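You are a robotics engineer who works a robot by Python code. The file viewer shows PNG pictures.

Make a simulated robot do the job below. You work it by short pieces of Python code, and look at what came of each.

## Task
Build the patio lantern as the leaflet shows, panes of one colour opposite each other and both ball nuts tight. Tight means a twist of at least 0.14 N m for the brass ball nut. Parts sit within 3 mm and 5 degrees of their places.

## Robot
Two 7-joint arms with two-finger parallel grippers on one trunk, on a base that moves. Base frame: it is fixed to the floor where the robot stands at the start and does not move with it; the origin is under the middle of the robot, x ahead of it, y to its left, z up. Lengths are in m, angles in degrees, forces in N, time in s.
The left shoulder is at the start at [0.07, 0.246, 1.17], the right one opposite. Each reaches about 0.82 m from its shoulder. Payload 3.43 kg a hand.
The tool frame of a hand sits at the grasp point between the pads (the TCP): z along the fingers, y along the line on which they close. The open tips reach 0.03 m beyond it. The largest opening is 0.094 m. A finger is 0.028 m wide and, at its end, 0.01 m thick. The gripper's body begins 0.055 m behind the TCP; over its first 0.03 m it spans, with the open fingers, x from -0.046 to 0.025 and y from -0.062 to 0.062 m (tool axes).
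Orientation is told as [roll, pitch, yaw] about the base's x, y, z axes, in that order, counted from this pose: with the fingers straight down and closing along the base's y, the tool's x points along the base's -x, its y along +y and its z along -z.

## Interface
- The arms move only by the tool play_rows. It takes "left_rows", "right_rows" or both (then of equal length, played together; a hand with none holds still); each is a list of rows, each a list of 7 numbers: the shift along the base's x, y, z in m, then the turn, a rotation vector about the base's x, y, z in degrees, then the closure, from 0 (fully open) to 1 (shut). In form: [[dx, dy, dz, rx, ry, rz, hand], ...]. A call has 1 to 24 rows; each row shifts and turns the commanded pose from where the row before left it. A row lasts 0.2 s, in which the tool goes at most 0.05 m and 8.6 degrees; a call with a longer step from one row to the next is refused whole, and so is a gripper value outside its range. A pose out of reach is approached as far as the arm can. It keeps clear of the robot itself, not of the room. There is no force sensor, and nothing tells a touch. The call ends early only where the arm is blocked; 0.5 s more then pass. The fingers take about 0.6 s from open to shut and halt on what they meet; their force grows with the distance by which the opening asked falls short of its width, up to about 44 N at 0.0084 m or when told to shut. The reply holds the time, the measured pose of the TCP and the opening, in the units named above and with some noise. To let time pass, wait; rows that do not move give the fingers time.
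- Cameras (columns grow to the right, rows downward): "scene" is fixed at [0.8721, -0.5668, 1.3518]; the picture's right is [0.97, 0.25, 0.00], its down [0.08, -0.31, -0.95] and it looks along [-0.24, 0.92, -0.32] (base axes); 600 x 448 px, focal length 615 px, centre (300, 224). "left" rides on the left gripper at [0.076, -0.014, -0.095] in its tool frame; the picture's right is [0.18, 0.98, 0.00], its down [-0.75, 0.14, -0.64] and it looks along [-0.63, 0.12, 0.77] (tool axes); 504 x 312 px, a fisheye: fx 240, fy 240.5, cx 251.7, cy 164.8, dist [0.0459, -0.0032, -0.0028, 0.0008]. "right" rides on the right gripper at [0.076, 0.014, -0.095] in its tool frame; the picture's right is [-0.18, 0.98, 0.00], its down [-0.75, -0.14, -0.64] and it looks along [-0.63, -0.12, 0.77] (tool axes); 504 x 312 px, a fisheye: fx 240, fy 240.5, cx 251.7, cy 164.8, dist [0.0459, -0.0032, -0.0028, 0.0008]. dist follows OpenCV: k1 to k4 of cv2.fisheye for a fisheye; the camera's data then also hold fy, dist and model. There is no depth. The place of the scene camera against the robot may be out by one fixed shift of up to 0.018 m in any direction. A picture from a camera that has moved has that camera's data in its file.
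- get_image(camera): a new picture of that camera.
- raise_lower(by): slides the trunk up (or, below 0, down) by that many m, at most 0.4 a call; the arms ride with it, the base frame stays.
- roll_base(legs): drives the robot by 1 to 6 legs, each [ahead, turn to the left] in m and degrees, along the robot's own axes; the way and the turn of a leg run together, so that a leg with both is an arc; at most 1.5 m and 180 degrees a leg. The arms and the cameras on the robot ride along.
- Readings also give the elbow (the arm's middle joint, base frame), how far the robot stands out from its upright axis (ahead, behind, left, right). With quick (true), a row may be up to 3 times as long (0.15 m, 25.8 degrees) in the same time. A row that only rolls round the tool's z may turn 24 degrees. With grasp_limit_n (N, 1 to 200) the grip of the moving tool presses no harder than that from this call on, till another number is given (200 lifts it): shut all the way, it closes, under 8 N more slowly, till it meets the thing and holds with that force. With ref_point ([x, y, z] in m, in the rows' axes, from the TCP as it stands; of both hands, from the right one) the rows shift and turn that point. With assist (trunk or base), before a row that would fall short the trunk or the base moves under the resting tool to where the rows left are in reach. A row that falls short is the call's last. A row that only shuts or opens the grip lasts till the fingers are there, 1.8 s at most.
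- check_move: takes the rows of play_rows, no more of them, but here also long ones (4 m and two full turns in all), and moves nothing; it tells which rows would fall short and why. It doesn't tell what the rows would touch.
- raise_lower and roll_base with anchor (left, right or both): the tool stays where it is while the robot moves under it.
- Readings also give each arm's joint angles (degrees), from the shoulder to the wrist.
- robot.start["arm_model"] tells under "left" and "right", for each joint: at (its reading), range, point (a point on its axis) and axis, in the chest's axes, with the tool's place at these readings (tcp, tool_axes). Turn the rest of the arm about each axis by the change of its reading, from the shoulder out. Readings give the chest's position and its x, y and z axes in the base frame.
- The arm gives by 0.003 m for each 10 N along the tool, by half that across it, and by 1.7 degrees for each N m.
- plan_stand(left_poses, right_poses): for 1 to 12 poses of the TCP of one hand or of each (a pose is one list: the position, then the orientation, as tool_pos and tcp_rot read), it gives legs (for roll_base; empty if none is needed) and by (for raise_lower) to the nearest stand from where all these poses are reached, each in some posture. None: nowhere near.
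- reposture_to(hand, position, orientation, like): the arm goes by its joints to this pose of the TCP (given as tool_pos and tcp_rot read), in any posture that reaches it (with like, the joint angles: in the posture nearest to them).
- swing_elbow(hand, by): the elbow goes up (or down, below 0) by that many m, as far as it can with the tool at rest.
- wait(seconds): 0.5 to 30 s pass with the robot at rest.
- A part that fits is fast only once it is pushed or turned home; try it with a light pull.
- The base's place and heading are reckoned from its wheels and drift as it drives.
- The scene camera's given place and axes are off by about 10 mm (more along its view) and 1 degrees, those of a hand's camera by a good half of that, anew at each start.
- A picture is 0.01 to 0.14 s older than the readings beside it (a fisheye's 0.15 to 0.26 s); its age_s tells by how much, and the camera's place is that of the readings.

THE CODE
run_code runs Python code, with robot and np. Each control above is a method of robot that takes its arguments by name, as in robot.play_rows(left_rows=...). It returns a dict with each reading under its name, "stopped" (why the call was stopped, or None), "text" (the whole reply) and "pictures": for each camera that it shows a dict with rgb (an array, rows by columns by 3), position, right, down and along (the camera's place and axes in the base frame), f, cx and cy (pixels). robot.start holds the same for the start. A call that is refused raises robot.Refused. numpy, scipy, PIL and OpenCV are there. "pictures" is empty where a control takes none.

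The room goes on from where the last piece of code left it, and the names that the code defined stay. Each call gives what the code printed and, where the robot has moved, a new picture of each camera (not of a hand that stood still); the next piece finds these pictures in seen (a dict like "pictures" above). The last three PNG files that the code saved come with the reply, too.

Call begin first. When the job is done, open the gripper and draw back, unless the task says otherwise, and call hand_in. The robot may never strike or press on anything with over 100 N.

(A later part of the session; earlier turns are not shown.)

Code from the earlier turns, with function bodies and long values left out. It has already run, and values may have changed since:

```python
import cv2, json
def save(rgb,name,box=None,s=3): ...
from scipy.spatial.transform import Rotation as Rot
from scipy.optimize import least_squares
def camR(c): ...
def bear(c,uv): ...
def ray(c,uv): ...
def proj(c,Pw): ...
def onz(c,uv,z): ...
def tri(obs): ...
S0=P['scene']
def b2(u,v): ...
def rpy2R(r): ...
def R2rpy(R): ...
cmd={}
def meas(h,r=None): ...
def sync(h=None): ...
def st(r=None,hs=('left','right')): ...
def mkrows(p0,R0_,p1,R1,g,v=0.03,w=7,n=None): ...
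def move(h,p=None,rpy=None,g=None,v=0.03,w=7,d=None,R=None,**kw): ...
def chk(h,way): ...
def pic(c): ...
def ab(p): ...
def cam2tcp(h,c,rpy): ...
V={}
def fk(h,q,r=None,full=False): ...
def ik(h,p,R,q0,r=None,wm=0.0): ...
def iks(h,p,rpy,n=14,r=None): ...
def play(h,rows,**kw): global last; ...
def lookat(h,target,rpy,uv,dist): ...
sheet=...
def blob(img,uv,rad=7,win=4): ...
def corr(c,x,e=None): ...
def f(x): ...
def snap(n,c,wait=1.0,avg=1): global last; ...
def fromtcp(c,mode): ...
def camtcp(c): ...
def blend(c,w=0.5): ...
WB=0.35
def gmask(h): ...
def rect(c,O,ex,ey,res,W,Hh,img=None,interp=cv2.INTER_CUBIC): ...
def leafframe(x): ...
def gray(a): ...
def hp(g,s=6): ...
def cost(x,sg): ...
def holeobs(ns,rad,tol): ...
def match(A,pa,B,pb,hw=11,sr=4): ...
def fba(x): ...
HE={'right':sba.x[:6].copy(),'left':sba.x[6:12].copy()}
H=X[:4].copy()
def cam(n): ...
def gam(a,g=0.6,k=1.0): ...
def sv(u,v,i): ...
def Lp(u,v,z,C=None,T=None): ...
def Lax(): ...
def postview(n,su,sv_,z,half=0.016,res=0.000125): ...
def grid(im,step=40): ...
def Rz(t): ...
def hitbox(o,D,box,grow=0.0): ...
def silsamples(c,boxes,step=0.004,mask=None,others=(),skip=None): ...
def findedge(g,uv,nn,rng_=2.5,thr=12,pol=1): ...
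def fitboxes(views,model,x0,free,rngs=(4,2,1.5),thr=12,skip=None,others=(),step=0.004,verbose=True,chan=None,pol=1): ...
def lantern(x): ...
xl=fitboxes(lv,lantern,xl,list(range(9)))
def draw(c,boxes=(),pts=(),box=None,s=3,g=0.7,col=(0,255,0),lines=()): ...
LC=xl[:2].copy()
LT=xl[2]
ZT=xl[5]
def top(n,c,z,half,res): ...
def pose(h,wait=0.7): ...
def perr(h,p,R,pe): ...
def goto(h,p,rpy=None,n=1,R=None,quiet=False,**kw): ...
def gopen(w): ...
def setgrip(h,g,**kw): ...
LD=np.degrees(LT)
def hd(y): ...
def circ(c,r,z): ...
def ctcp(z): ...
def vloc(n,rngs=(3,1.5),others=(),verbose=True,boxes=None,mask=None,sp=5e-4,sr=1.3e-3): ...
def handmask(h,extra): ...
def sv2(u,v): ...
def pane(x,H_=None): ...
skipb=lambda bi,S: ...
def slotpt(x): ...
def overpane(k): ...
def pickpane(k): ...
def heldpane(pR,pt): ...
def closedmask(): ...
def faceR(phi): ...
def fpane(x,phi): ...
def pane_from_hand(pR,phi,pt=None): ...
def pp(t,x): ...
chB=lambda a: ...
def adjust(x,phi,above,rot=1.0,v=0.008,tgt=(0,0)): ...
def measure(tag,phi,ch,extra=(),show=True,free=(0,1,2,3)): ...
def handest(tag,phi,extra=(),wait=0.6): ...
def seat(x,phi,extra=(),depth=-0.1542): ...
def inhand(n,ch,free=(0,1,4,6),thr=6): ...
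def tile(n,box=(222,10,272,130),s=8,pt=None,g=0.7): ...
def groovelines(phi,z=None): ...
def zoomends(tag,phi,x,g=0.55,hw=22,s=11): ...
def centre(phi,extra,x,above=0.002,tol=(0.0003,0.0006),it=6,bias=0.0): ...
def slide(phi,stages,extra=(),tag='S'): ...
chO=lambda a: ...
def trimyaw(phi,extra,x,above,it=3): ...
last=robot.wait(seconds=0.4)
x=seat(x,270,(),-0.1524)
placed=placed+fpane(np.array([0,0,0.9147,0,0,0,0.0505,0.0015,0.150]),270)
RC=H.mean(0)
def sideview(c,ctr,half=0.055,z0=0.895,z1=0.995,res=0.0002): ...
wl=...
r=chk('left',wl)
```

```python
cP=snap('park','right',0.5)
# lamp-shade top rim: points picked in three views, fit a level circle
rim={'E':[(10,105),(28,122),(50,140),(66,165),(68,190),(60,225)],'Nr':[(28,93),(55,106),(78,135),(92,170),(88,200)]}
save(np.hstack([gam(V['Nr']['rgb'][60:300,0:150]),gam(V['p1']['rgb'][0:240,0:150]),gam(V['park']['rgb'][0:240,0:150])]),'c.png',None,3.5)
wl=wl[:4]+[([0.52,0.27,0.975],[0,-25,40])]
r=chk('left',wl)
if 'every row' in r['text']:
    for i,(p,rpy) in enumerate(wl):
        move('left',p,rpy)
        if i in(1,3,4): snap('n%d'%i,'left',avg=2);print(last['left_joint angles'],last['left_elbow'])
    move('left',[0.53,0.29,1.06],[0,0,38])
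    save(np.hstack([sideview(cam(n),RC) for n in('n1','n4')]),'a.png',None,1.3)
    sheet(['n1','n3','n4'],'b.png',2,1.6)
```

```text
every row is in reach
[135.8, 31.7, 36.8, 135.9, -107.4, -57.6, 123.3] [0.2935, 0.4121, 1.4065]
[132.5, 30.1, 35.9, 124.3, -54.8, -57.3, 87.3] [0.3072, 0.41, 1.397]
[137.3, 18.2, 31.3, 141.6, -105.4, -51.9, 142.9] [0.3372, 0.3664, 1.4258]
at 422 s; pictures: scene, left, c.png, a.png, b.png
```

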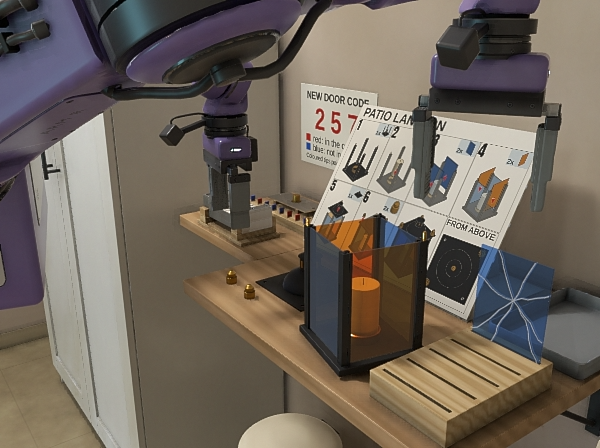

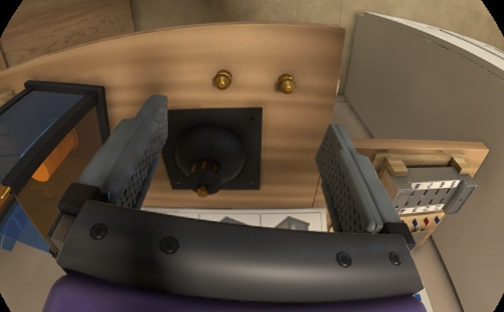

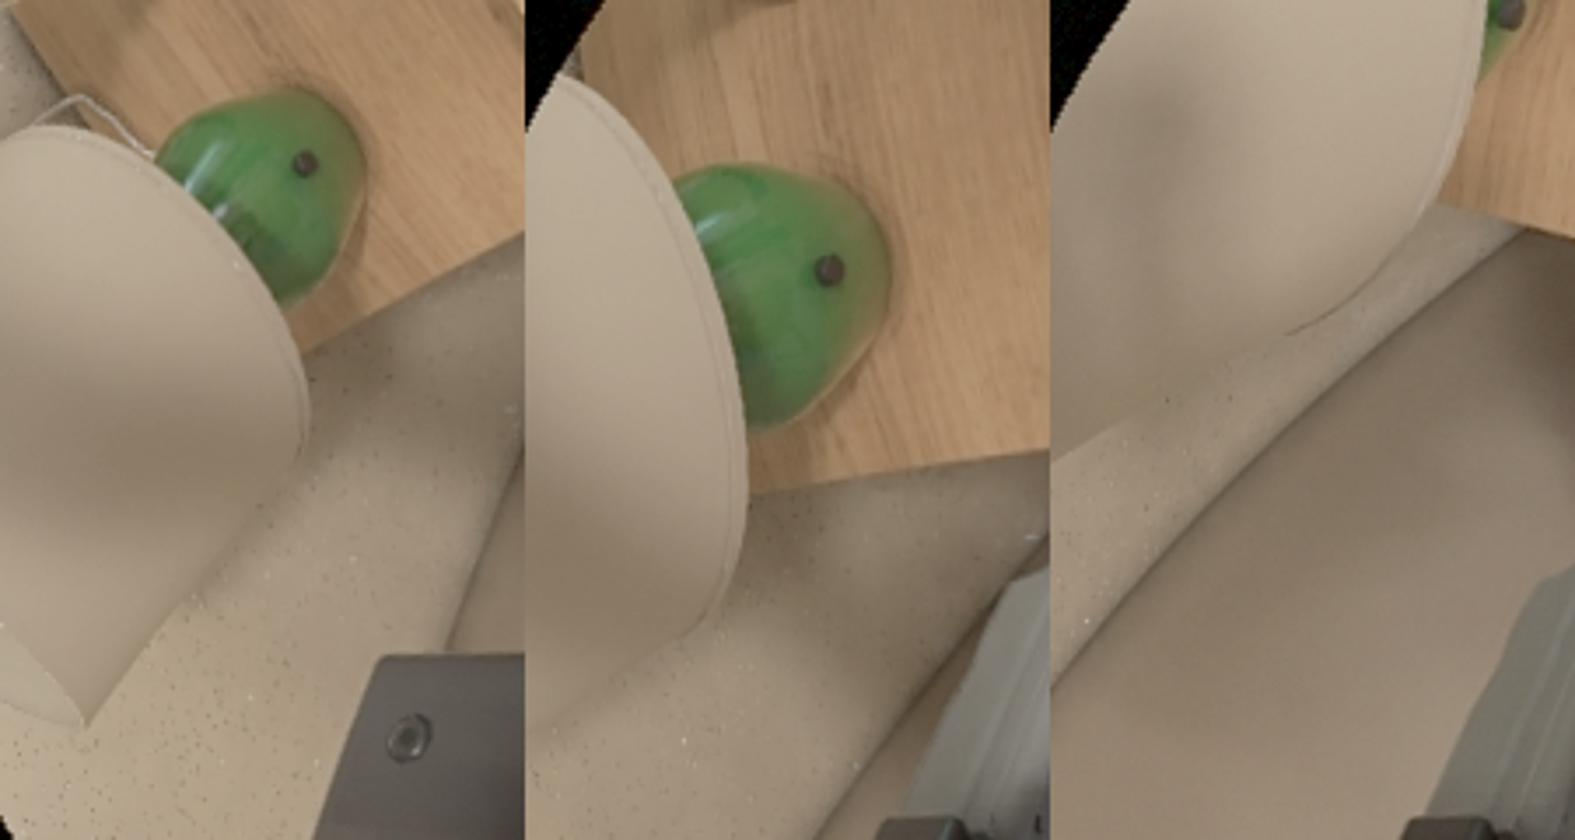

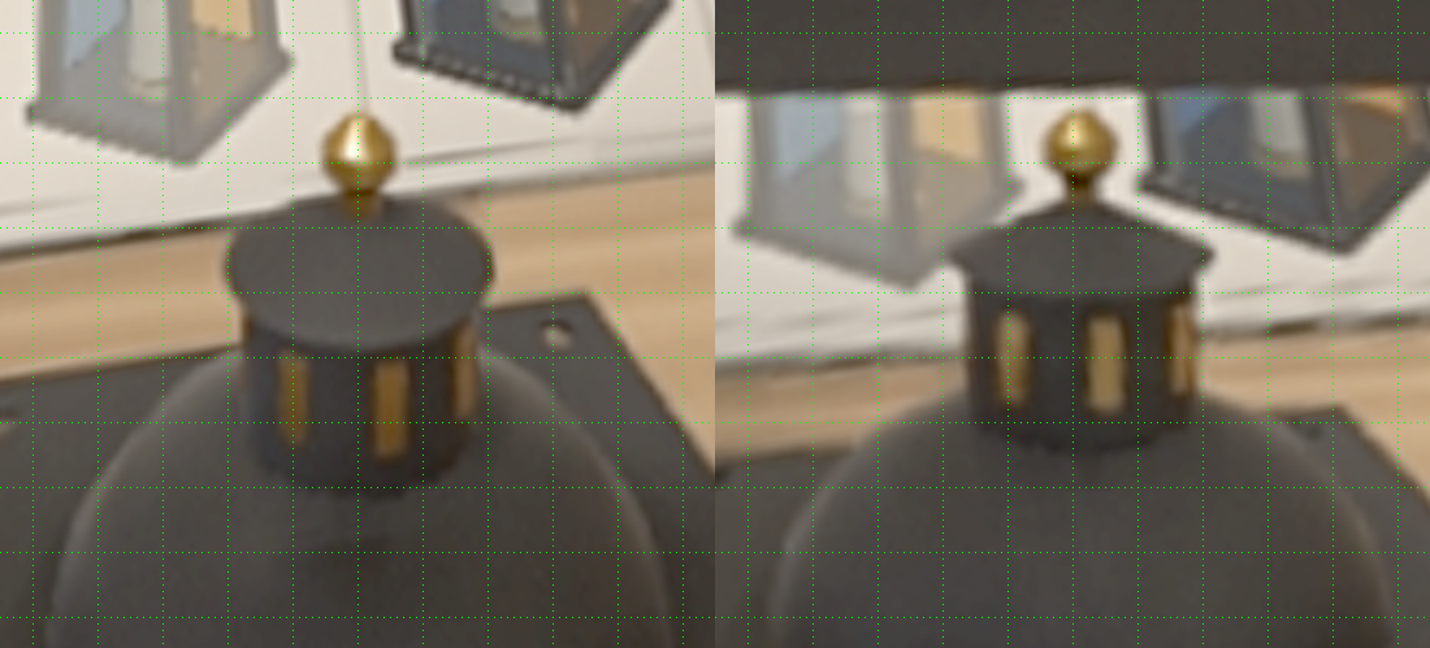

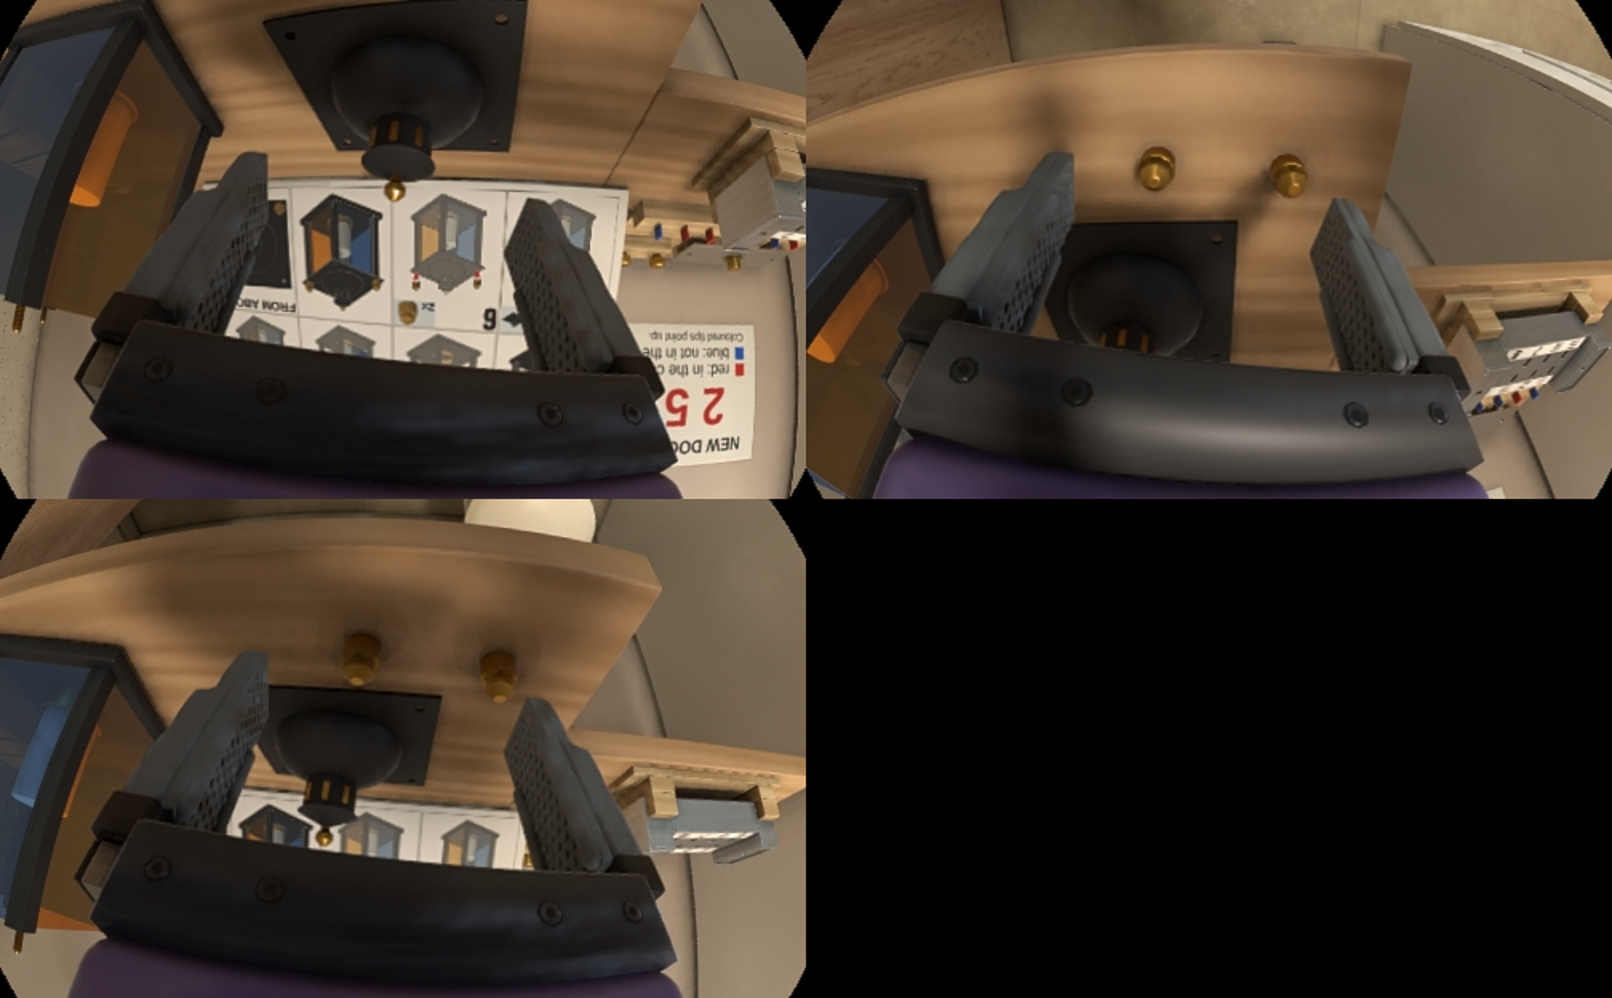

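```python
lp=tri([(cam('Nr'),(87,106.6)),(cam('p1'),(86.9,77.1)),(cam('park'),(131.4,3.4))]);print('lamp',lp)
rimpx=[('Nr',(u/3.5,60+v/3.5)) for u,v in[(50,125),(160,165),(240,245),(305,380),(300,460)]]+[('p1',((u-525)/3.5,v/3.5)) for u,v in[(560,72),(670,180),(740,380),(740,550)]]+[('park',((u-1050)/3.5,v/3.5)) for u,v in[(1485,20),(1440,195),(1340,310)]]
s=least_squares(lambda x:[np.linalg.norm(onz(cam(n),uv,x[0])[:2]-lp[0][:2])-x[1] for n,uv in rimpx],[1.05,0.12]);print('shade rim z,r',s.x,s.fun.std(),'hand dist',np.linalg.norm(cmd['right'][0][:2]-lp[0][:2]))
def sv3(u,v): return ((u%806.4+0.5)/1.6-0.5,(v%499.2+0.5)/1.6-0.5)
nB=tri([(cam('n3'),sv3(1155,177)),(cam('n4'),sv3(359,677))]);nA=tri([(cam('n3'),sv3(1291,185)),(cam('n4'),sv3(500,694))]);print(nA,nB)
ims=[[sideview(cam(n),c[0],half=0.015,z0=0.885,z1=0.935,res=0.0001) for n in('n3','n4','k8','c3','e2')] for c in(nB,nA)]
save(np.vstack([np.hstack(r) for r in ims]),'a.png',None,1)
save(S0['rgb'],'b.png',(215,260,265,305),20)
```

```text
lamp (array([ 1.0483, -0.1464,  0.8892]), [array([-0.1, -0. ]), array([ 0.2, -0.8]), array([-0.6,  0.8])])
shade rim z,r [1.0552 0.0925] 0.011921680520010245 hand dist 0.21221087816245723
(array([0.5113, 0.3268, 0.9225]), [array([ 0.5, -0. ]), array([-0.5, -0.1])]) (array([0.5571, 0.2804, 0.9234]), [array([-0.4, -0. ]), array([0.4, 0. ])])
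at 422 s; pictures: a.png, b.png
```

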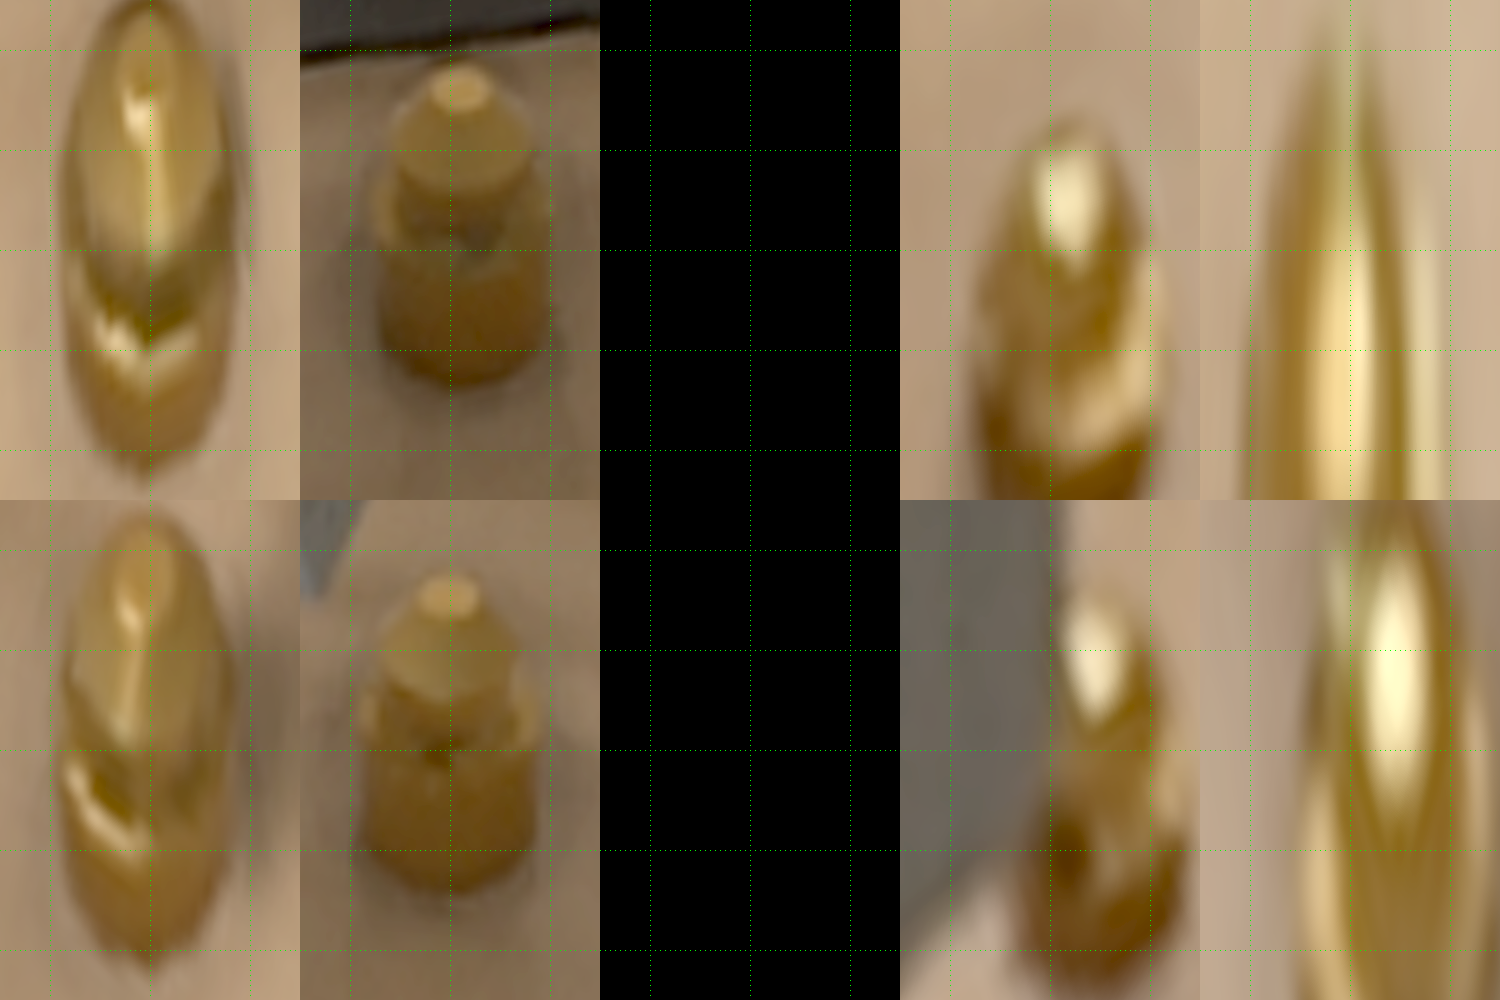

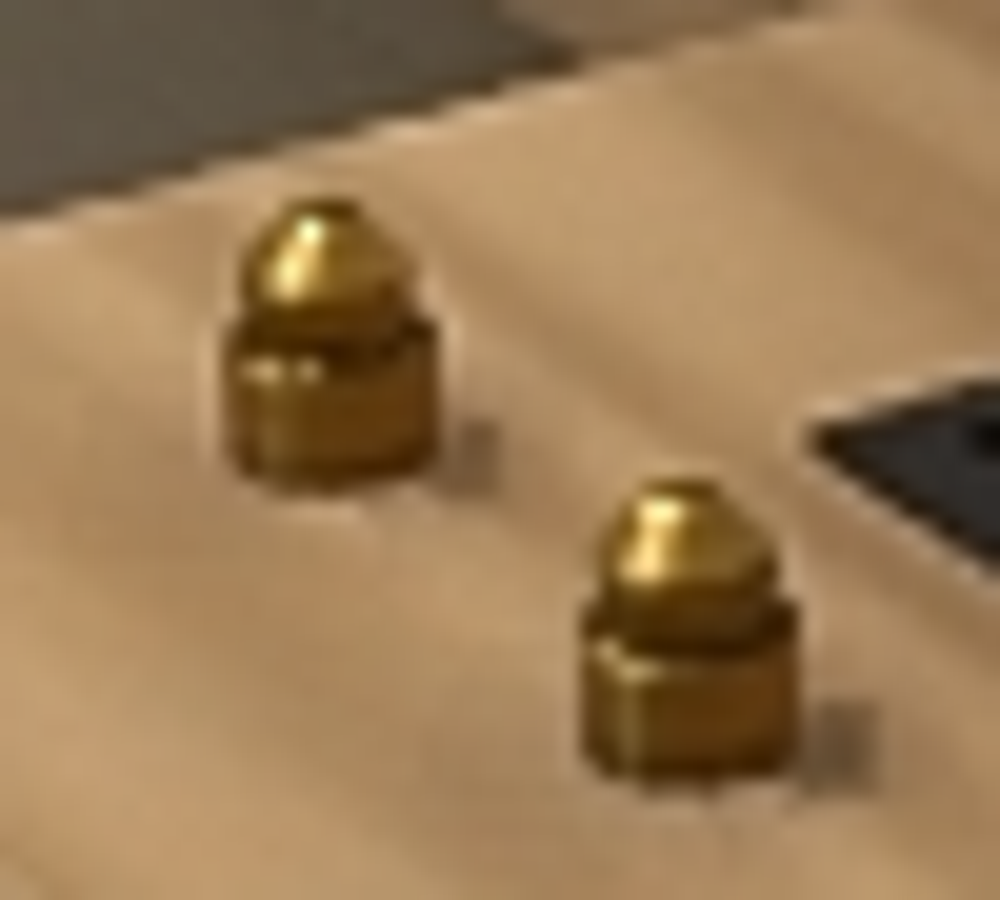

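```python
move('right',Lp(-0.03,-0.19,1.2),[0,0,LD+60])
RY=49.17
move('left',[0.60,0.31,1.08],[0,0,RY],g=gopen(0.062))
goto('left',[RC[0],RC[1],1.02],[0,0,RY],v=0.02)
c=snap('q0','left',avg=2);st(hs=['left'])
p,R=blend(c,WB)['tcpb'];print(R.T@(RC-p))
for k in range(4):
    uv=proj(cam('q0'),H[k]);b=blob(c['rgb'],uv,rad=3);print(k,uv,None if b is None else b-uv)
save(draw(cam('q0'),pts=H,lines=[circ(RC,0.0205,0.954)]),'a.png',None,1)
```

```text
err [ 0.01  0.53 -0.02] [ 0.3  -0.05  0.09]
left [0.6494, 0.3459, 1.0215] [0.1, -0.2, 49.2] open 0.0622 J [126.2, 18.8, 37.9, 94.8, -33.9, -65.3, 79.6] elb [0.3644, 0.3859, 1.3865]
t 427.4 stopped None base [0.2952, -0.0549, 34.9] chest [0.294, -0.0572, 1.2372]
[0.0003 0.0013 0.1191]
0 [194.6845   5.8356] [-0.0999  0.3806]
1 [325.6035  32.2401] [-0.8685 -0.2362]
2 [291.1032 136.8028] None
3 [185.4625 120.349 ] None
at 427 s; pictures: scene, right, left, a.png
```

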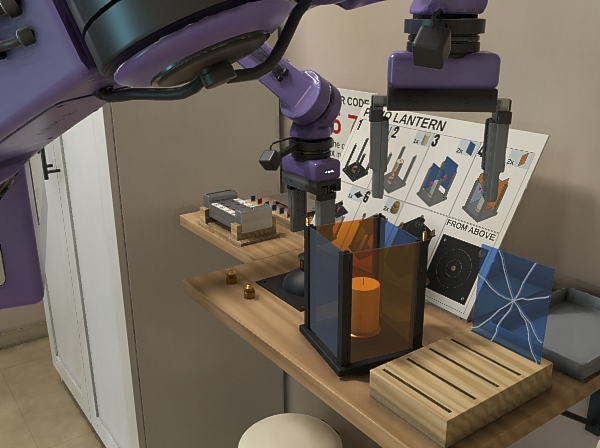

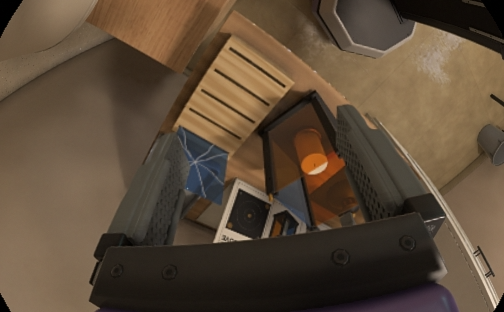

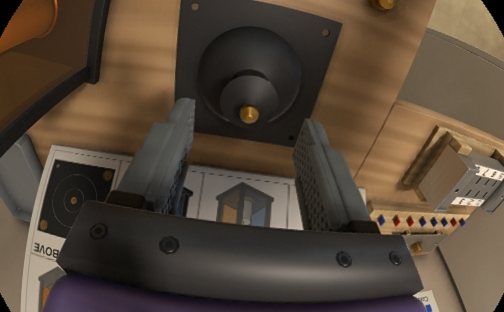

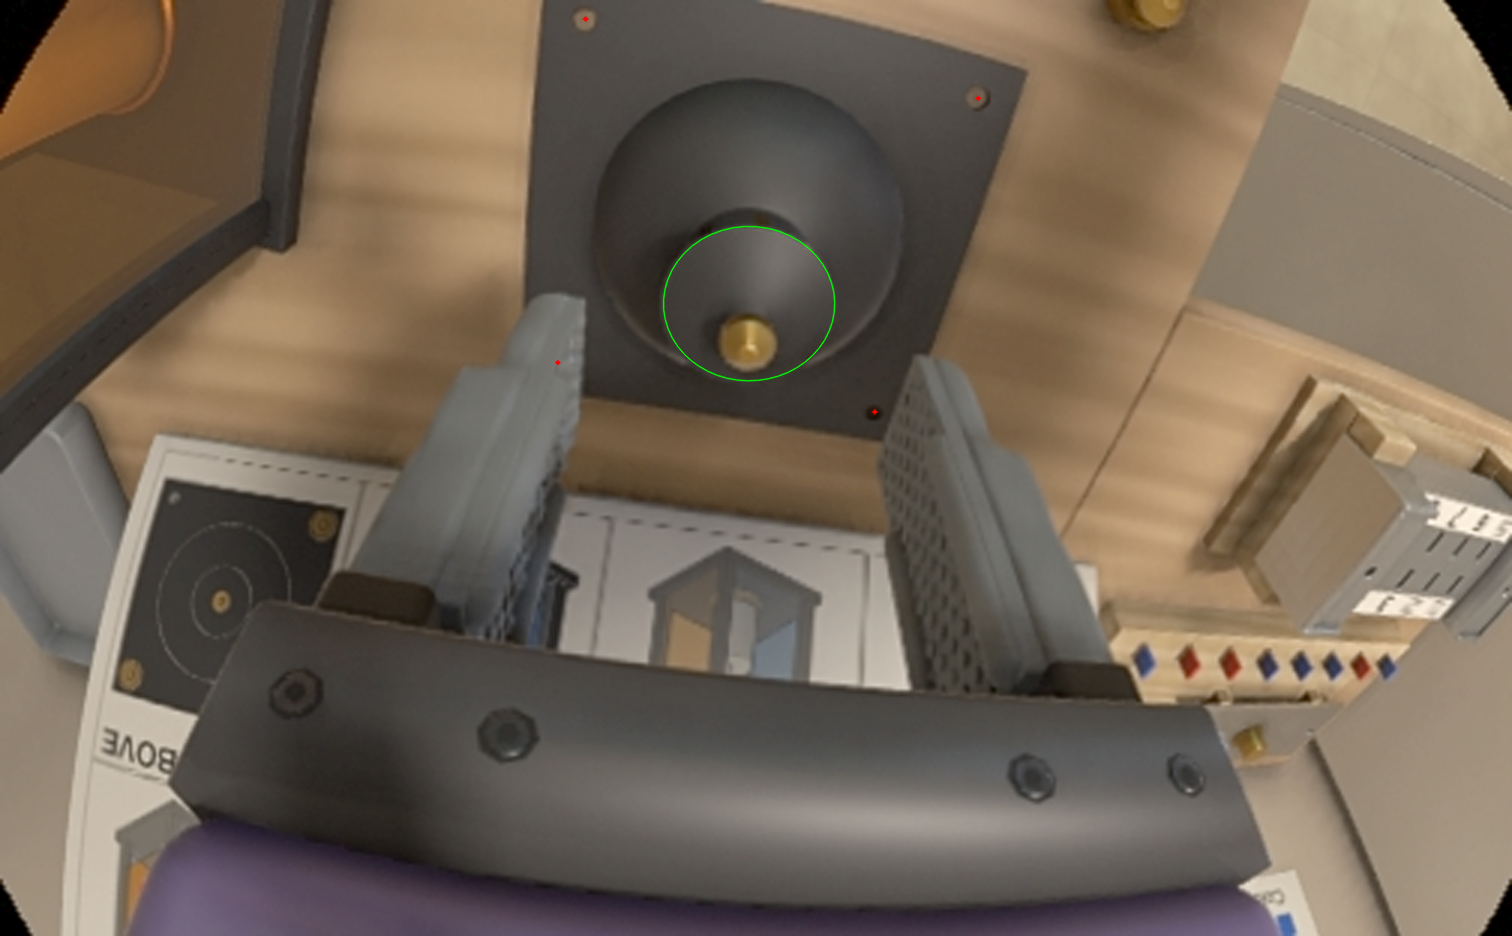

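```python
cmd['left']=(p,R)
goto('left',[RC[0],RC[1],0.9645],[0,0,RY],v=0.012)
snap('q1','left')
play('left',[[0,0,0,0,0,0,gopen(w)] for w in (0.054,0.048)])
print(setgrip('left',1.0,grasp_limit_n=28))
c=snap('q2','left');p,R=blend(c,WB)['tcpb'];print(R.T@(RC-p),last['left_opening'])
move('left',d=[0,0,0.025],v=0.006)
c=snap('q3','left',1.2);st(hs=['left'])
save(np.hstack([draw(cam(n),box=(130,0,390,200),s=2) for n in('q1','q2','q3')]),'a.png',None,1)
```

```text
err [-0.51  0.8   1.15] [-0.14 -0.08  0.11]
0.0412
[-0.0012 -0.0009  0.0625] 0.0412
left [0.6461, 0.3471, 0.9877] [-0.4, 0.2, 49.1] open 0.0412 J [122.7, 18.2, 36.7, 94.3, -36.9, -61.1, 78.7] elb [0.3737, 0.3864, 1.3705]
t 436.4 stopped None base [0.2952, -0.0549, 34.9] chest [0.2931, -0.0555, 1.2387]
at 436 s; pictures: scene, left, a.png
```

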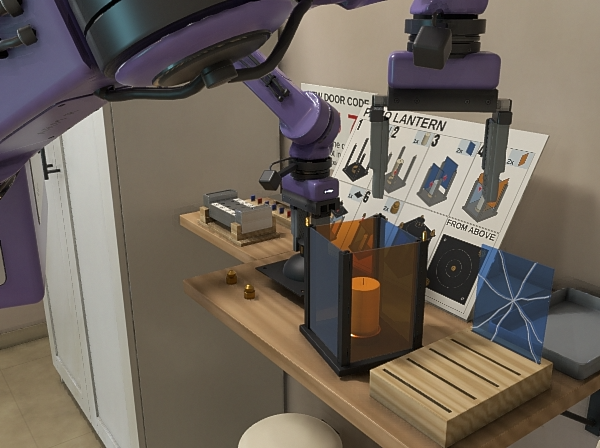

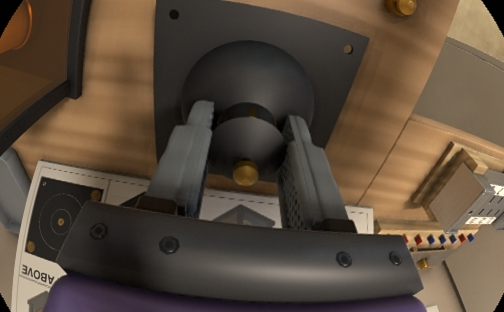

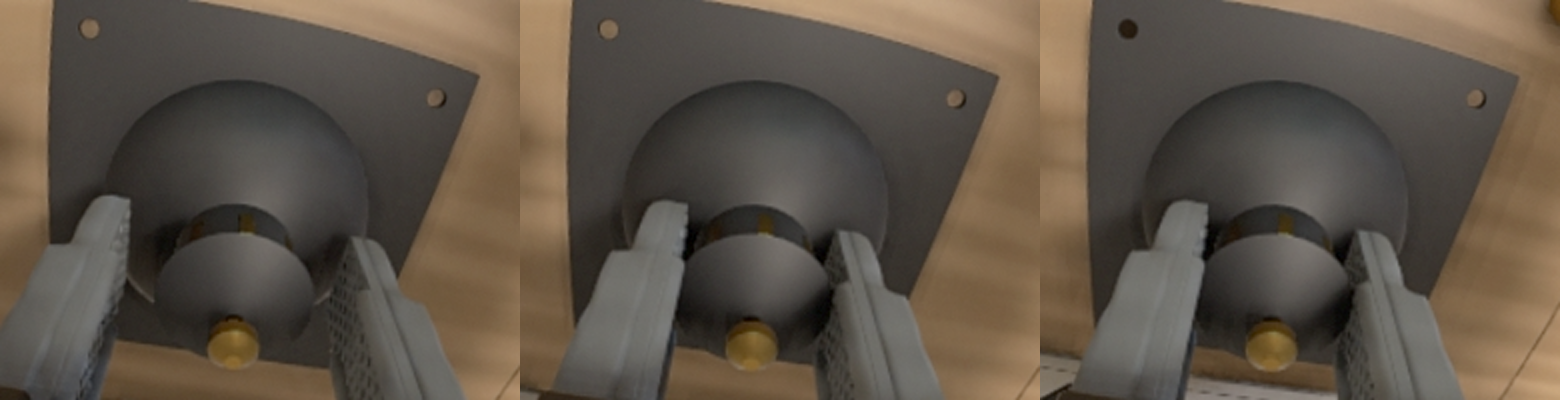

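```python
def roofbox(x):
    cx,cy,z,yaw,rx,ry,hw,ht=x[:8];Q=Rot.from_rotvec([rx,ry,0]).as_matrix()@Rz(yaw)
    return [(np.array([cx,cy,z]),Q,np.array([hw,hw,ht]))]
xr=np.array([RC[0],RC[1],0.9011,np.radians(RY),0,0,0.0657,0.001])
xr=fitboxes(['c0','c1','c2','c3','c4','c5','c8','c10','e2','e4','e6','e7','e8'],roofbox,xr,[0,1,2,3,6],rngs=(3,1.5));print(xr,np.degrees(xr[3]))
ML=np.full((312,504),255,np.uint8)
cv2.fillPoly(ML,[np.array([(40,312),(42,200),(130,195),(165,120),(190,94),(220,96),(215,205),(275,215),(280,110),(305,110),(335,150),(355,215),(425,222),(432,312)])],0)
pq=vloc('q2',boxes=roofbox(xr),mask=ML)
RT=(pq[1].T@(roofbox(xr)[0][0]-pq[0]),pq[1].T@roofbox(xr)[0][1]);print(RT[0],Rot.from_matrix(RT[1]@rpy2R([0,0,0])).as_rotvec(degrees=True))
def heldroof(pR): return [(pR[0]+pR[1]@RT[0],pR[1]@RT[1],roofbox(xr)[0][2])]
def holes(b): return np.array([b[0]+b[1]@np.array([a*0.05575,c*0.05575,0]) for a,c in[(-1,1),(-1,-1),(1,-1),(1,1)]])
for k in(0,1):
    uv=proj(cam('q2'),holes(heldroof(pq)[0])[k]);print(uv,blob(V['q2']['rgb'],uv,rad=3,win=7)-uv)
y=fitboxes([corr(blend(V[n],WB),HE[V[n]['h']]) for n in('E','El','park','Dl','Ml','Kl','Jl','n3')],lantern,xl,[0,1,2],rngs=(3,1.5));print('frame moved',(y-xl)[:2]*1000,np.degrees(y[2]-xl[2]))
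def rooftcp(zbot,C=None,T=None):
    C=LC if C is None else C;T=LT if T is None else T
    R=Rz(T)@RT[1].T;return np.array([C[0],C[1],zbot+0.001])-R@RT[0],R
move('right',Lp(-0.10,-0.20,1.2),[0,0,LD+50])
move('left',d=[0,0,0.19],v=0.02)
p,R=rooftcp(1.105);goto('left',p,R=R,v=0.02,w=4)
p,R=rooftcp(1.088);goto('left',p,R=R,v=0.01)
rpR=[0,-25,LD+48];pRb=cam2tcp('right',Lp(-0.20,-0.16,1.17),rpR);print(pRb)
rpRa=[0,-25,LD+95];pRa=cam2tcp('right',Lp(-0.02,-0.25,1.17),rpRa);print(pRa)
chk('right',[(pRa,rpRa),(pRb,rpR)]);st()
```

```text
n 1664 mad 0.083
[0.6482 0.3467 0.9012 0.8578 0.     0.     0.0678 0.001 ] 49.14696379627499
 vloc n 98 mad 0.09 e [ 0.68 -0.68 -0.1 ] [-0.01 -0.01  0.03]
[-0.0013  0.0002  0.0624] [-0.3571 -0.1327  0.029 ]
[347.1402  48.6414] [-0.6567  0.238 ]
[173.6625  13.9468] [0.6362 0.2692]
n 1229 mad 0.177
frame moved [-0.428  0.058] -0.12895217111096857
 err [ 0.22 -1.43  0.23] [-0.24  0.24 -0.05]
 err [-1.37  0.55 -0.11] [ 0.32 -0.01 -0.08]
[0.7203 0.0332 1.116 ]
[0.8323 0.0524 1.116 ]
every row is in reach
left [0.7593, 0.1738, 1.1514] [-0.5, 0.3, 36.8] open 0.0412 J [127.6, -7.8, 54.2, 65.5, -10.3, -90.8, 82.8] elb [0.4377, 0.2656, 1.3983]
right [0.7996, -0.0455, 1.1988] [0.4, -0.2, 87.0] open 0.0937 J [142.8, 65.1, 56.9, 115.5, -24.8, -118.0, 33.1] elb [0.7205, -0.3693, 1.3448]
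t 447.1 stopped None base [0.2952, -0.0549, 34.9] chest [0.2958, -0.0572, 1.2374]
at 447 s; pictures: scene, right, left
```

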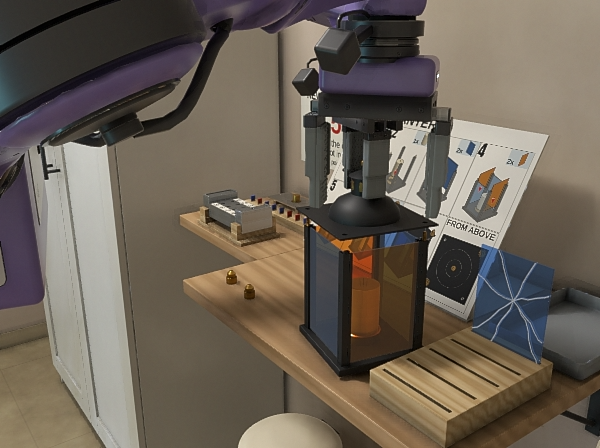

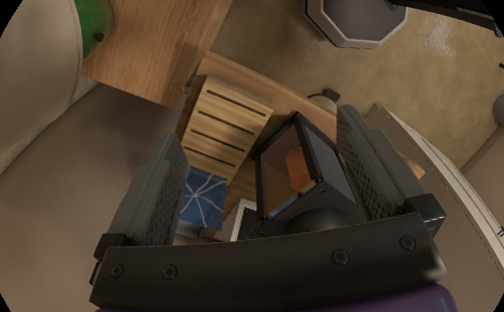

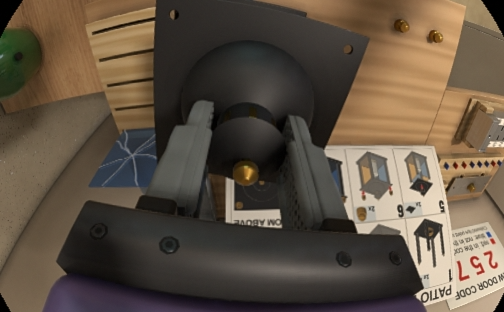

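```python
move('right',pRa,rpRa);snap('Ra','right',avg=2);snap('Ral','left',0,avg=2)
move('right',pRb,rpR);snap('Rb','right',avg=2);snap('Rbl','left',0,avg=2)
pl=blend(V['Rbl'],WB)['tcpb'];rb=heldroof(pl)
for n in('Ra','Rb'): vloc(n,others=rb)
def studs(): return np.array([Lp(-0.05575,0.05575,1.0795),Lp(0.05575,-0.05575,1.0795)])
save(draw(cam('Ra'),lantern(xl)+rb,pts=studs(),box=(130,20,390,240),s=5),'a.png',None,1)
save(draw(cam('Rb'),lantern(xl)+rb,pts=studs(),box=(130,20,390,240),s=5),'b.png',None,1)
print(rb[0][0]-[LC[0],LC[1],ZT],Rot.from_matrix(rb[0][1]@Rz(-LT)).as_rotvec(degrees=True))
```

```text
vloc n 157 mad 0.1 e [-0.16  1.17  0.35] [0.   0.14 0.04]
 vloc n 131 mad 0.06 e [ 0.11 -0.14  0.1 ] [0.02 0.03 0.06]
[ 0.     -0.0003  0.0229] [-0.1636 -0.0509 -0.0325]
at 453 s; pictures: scene, right, a.png, b.png
```

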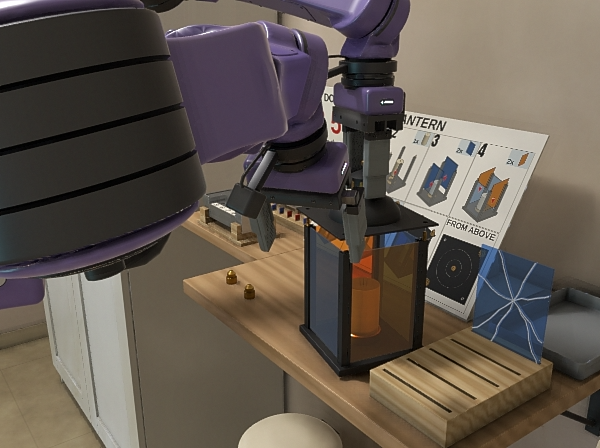

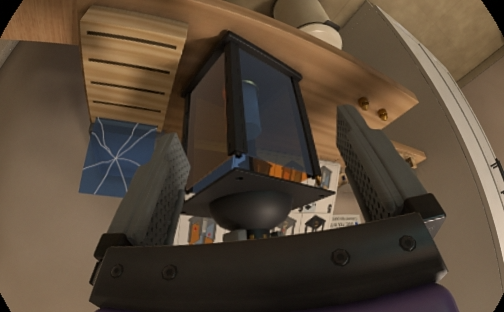

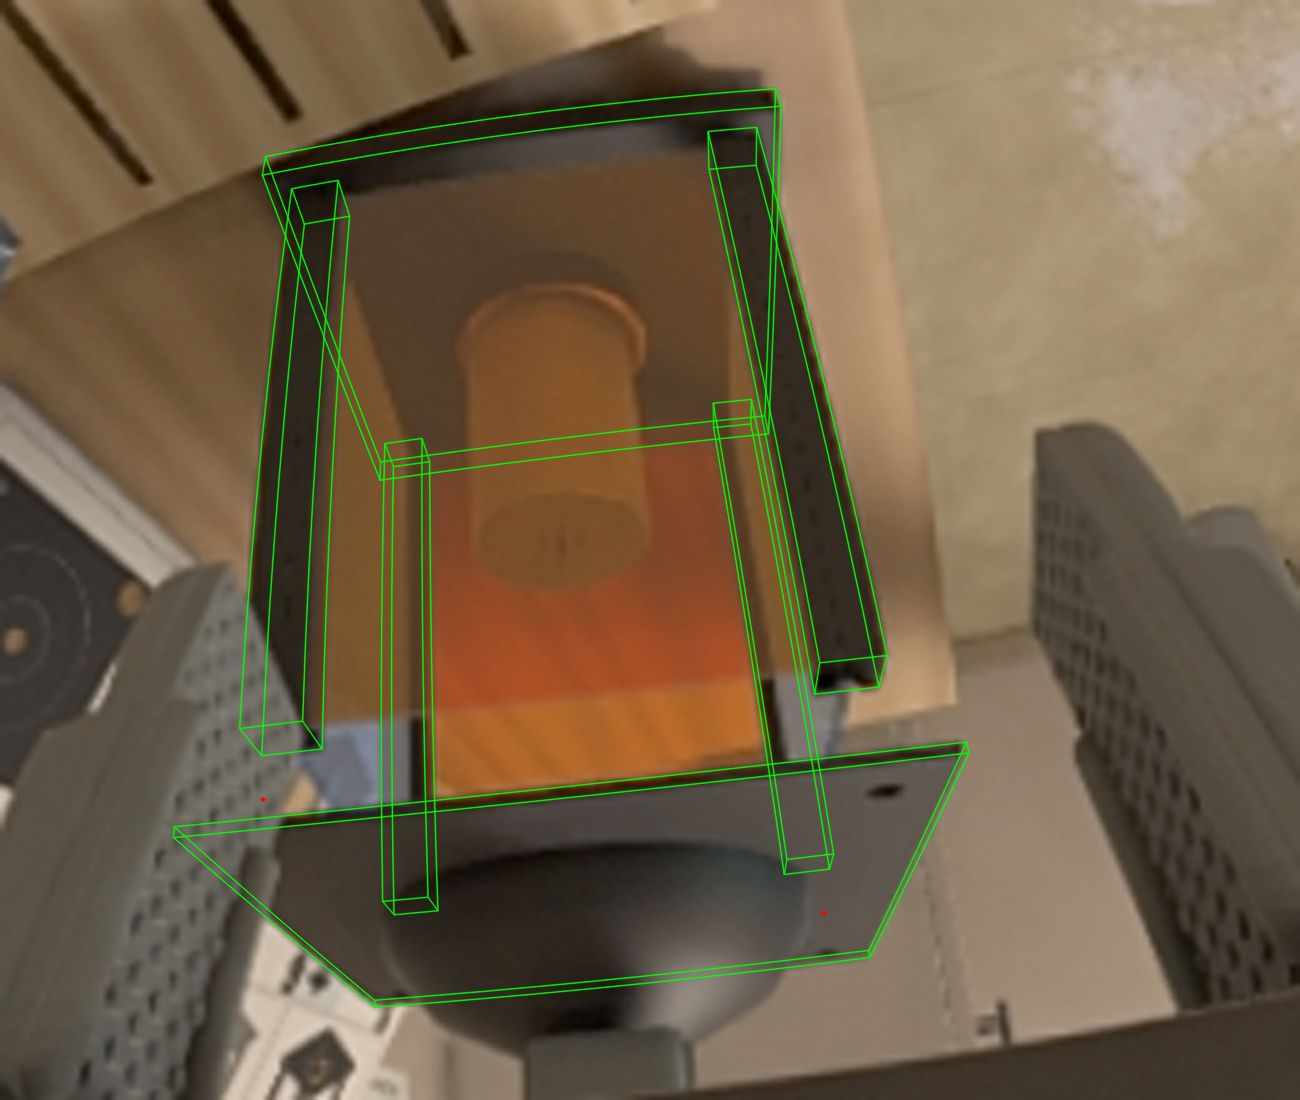

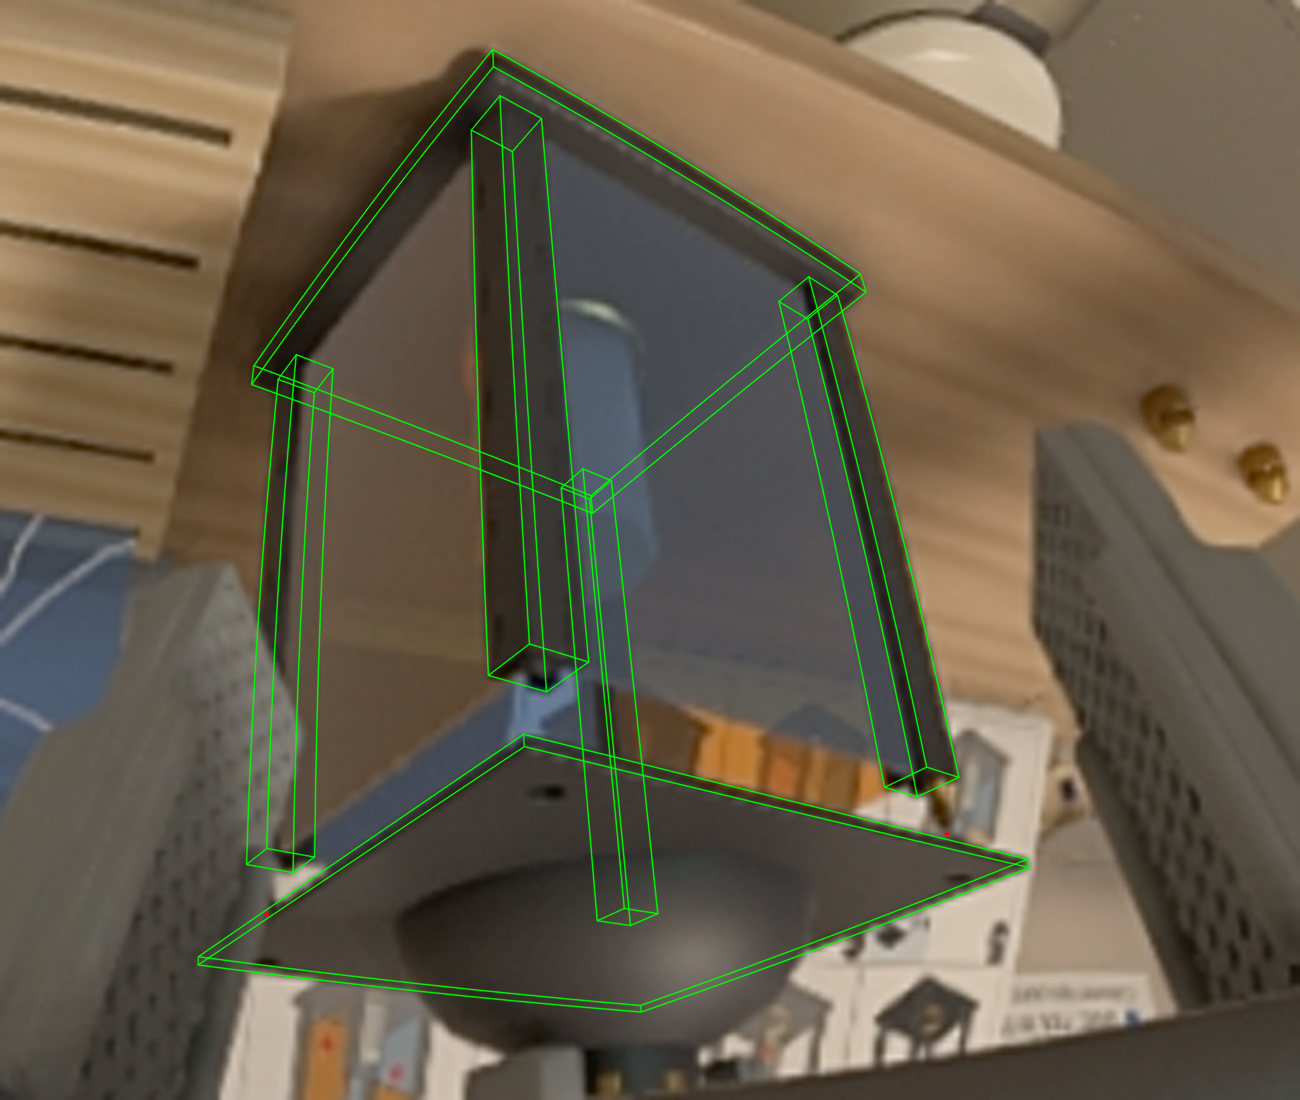

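```python
def roofx(rb):
    c,Q,hs=rb[0];yaw=np.arctan2(Q[1,0],Q[0,0]);rv=Rot.from_matrix(Q@Rz(-yaw)).as_rotvec()
    return np.array([c[0],c[1],c[2],yaw,rv[0],rv[1],hs[0],hs[2]])
def rp(t,x):
    eu,ev=Lax();d=np.r_[x[:2]-LC,0];print(t,'u %.2f v %.2f above %.2f | yaw %.2f tilt %.2f %.2f'%(d@eu*1e3,d@ev*1e3,(x[2]-0.001-ZT)*1e3,np.degrees(x[3]-LT),*np.degrees(x[4:6])))
x0=roofx(rb);rp('hand',x0)
for vs,fr in((['Ra','Rb'],[0,1,2,3,4,5]),(['Ra','Rb'],[0,1,2,3]),(['Ra'],[0,1,2,3]),(['Rb'],[0,1,2,3])):
    x1=fitboxes(vs,roofbox,x0,fr,rngs=(2.5,1.5),step=0.002);rp(str(vs),x1)
x1=fitboxes(['Ra','Rb'],roofbox,x0,[0,1,2,3,4,5],rngs=(2.5,1.5),step=0.002)
def holelines(b,r=0.003): return [np.array([h+b[1]@np.array([r*np.cos(t),r*np.sin(t),0.001]) for t in np.linspace(0,2*np.pi,25)]) for h in holes(b)]
def studlines(zt=1.0795):
    return [l for s in studs() for l in(circ(s,0.0025,zt),circ(s,0.0025,ZT))]
save(np.hstack([draw(cam('Rb'),lines=holelines(roofbox(x1)[0])+studlines(),box=(295,160,345,210),s=12,g=0.55),draw(cam('Rbl'),lines=holelines(rb[0])+studlines(),box=(320,25,370,75),s=12,g=0.55)]),'a.png',None,1)
save(draw(cam('k5'),lines=studlines(),box=(425,90,495,160),s=10),'b.png',None,1)
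```

```text
hand u -0.18 v -0.29 above 21.87 | yaw -0.03 tilt -0.16 -0.05
n 287 mad 0.092
['Ra', 'Rb'] u 0.31 v 0.91 above 21.34 | yaw -0.16 tilt -0.11 -0.04
n 285 mad 0.089
['Ra', 'Rb'] u 0.32 v 0.85 above 21.32 | yaw -0.17 tilt -0.16 -0.05
n 170 mad 0.057
['Ra'] u 0.29 v 0.89 above 21.25 | yaw -0.21 tilt -0.16 -0.05
n 120 mad 0.087
['Rb'] u -0.50 v 0.17 above 21.82 | yaw -0.05 tilt -0.16 -0.05
n 287 mad 0.092
at 453 s; pictures: a.png, b.png
```

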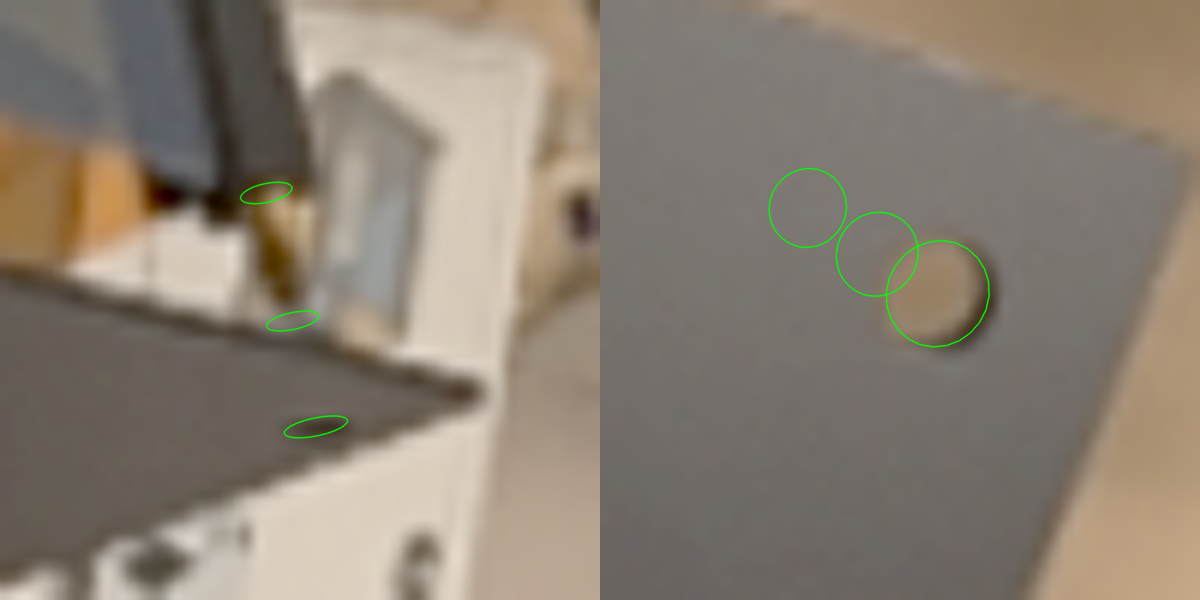

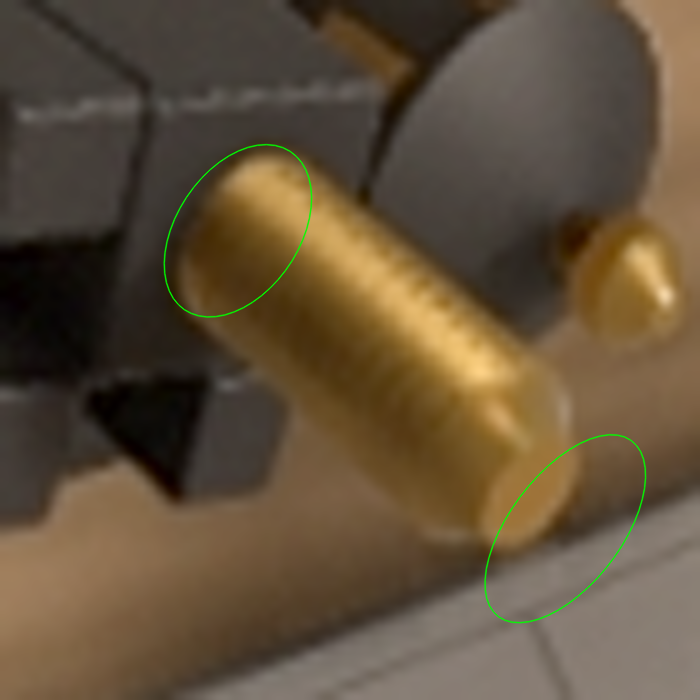

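```python
def roofmeas(tag):
    snap(tag+'l','left',0.9,avg=2);snap(tag,'right',0,avg=2)
    pl=blend(V[tag+'l'],WB)['tcpb'];rb=heldroof(pl);vloc(tag,others=rb)
    x0=roofx(rb);rp('hand',x0)
    x1=fitboxes([tag],roofbox,x0,[0,1,2,3],rngs=(2.5,1.5),step=0.002);rp('seen',x1)
    ims=[draw(cam(tag),lines=holelines(roofbox(x1)[0])+studlines(1.0783),box=(295,155,345,205),s=10,g=0.55),draw(cam(tag+'l'),box=(335,35,360,60),s=20,g=0.55),draw(cam(tag+'l'),lines=holelines(rb[0])+studlines(1.0783),box=(335,35,360,60),s=20,g=0.55)]
    save(np.hstack(ims),'a.png',None,1)
    return x0,x1
eu,ev=Lax()
move('left',d=-ev*0.0002+np.array([0,0,-0.0085]),v=0.003)
x0,x1=roofmeas('Rc')
```

```text
vloc n 118 mad 0.06 e [0.19 0.07 0.06] [0.03 0.04 0.1 ]
hand u -0.71 v 0.41 above 12.14 | yaw -0.01 tilt -0.23 -0.04
n 127 mad 0.06
seen u -1.07 v -0.32 above 13.18 | yaw -0.09 tilt -0.23 -0.04
at 455 s; pictures: scene, left, a.png
```

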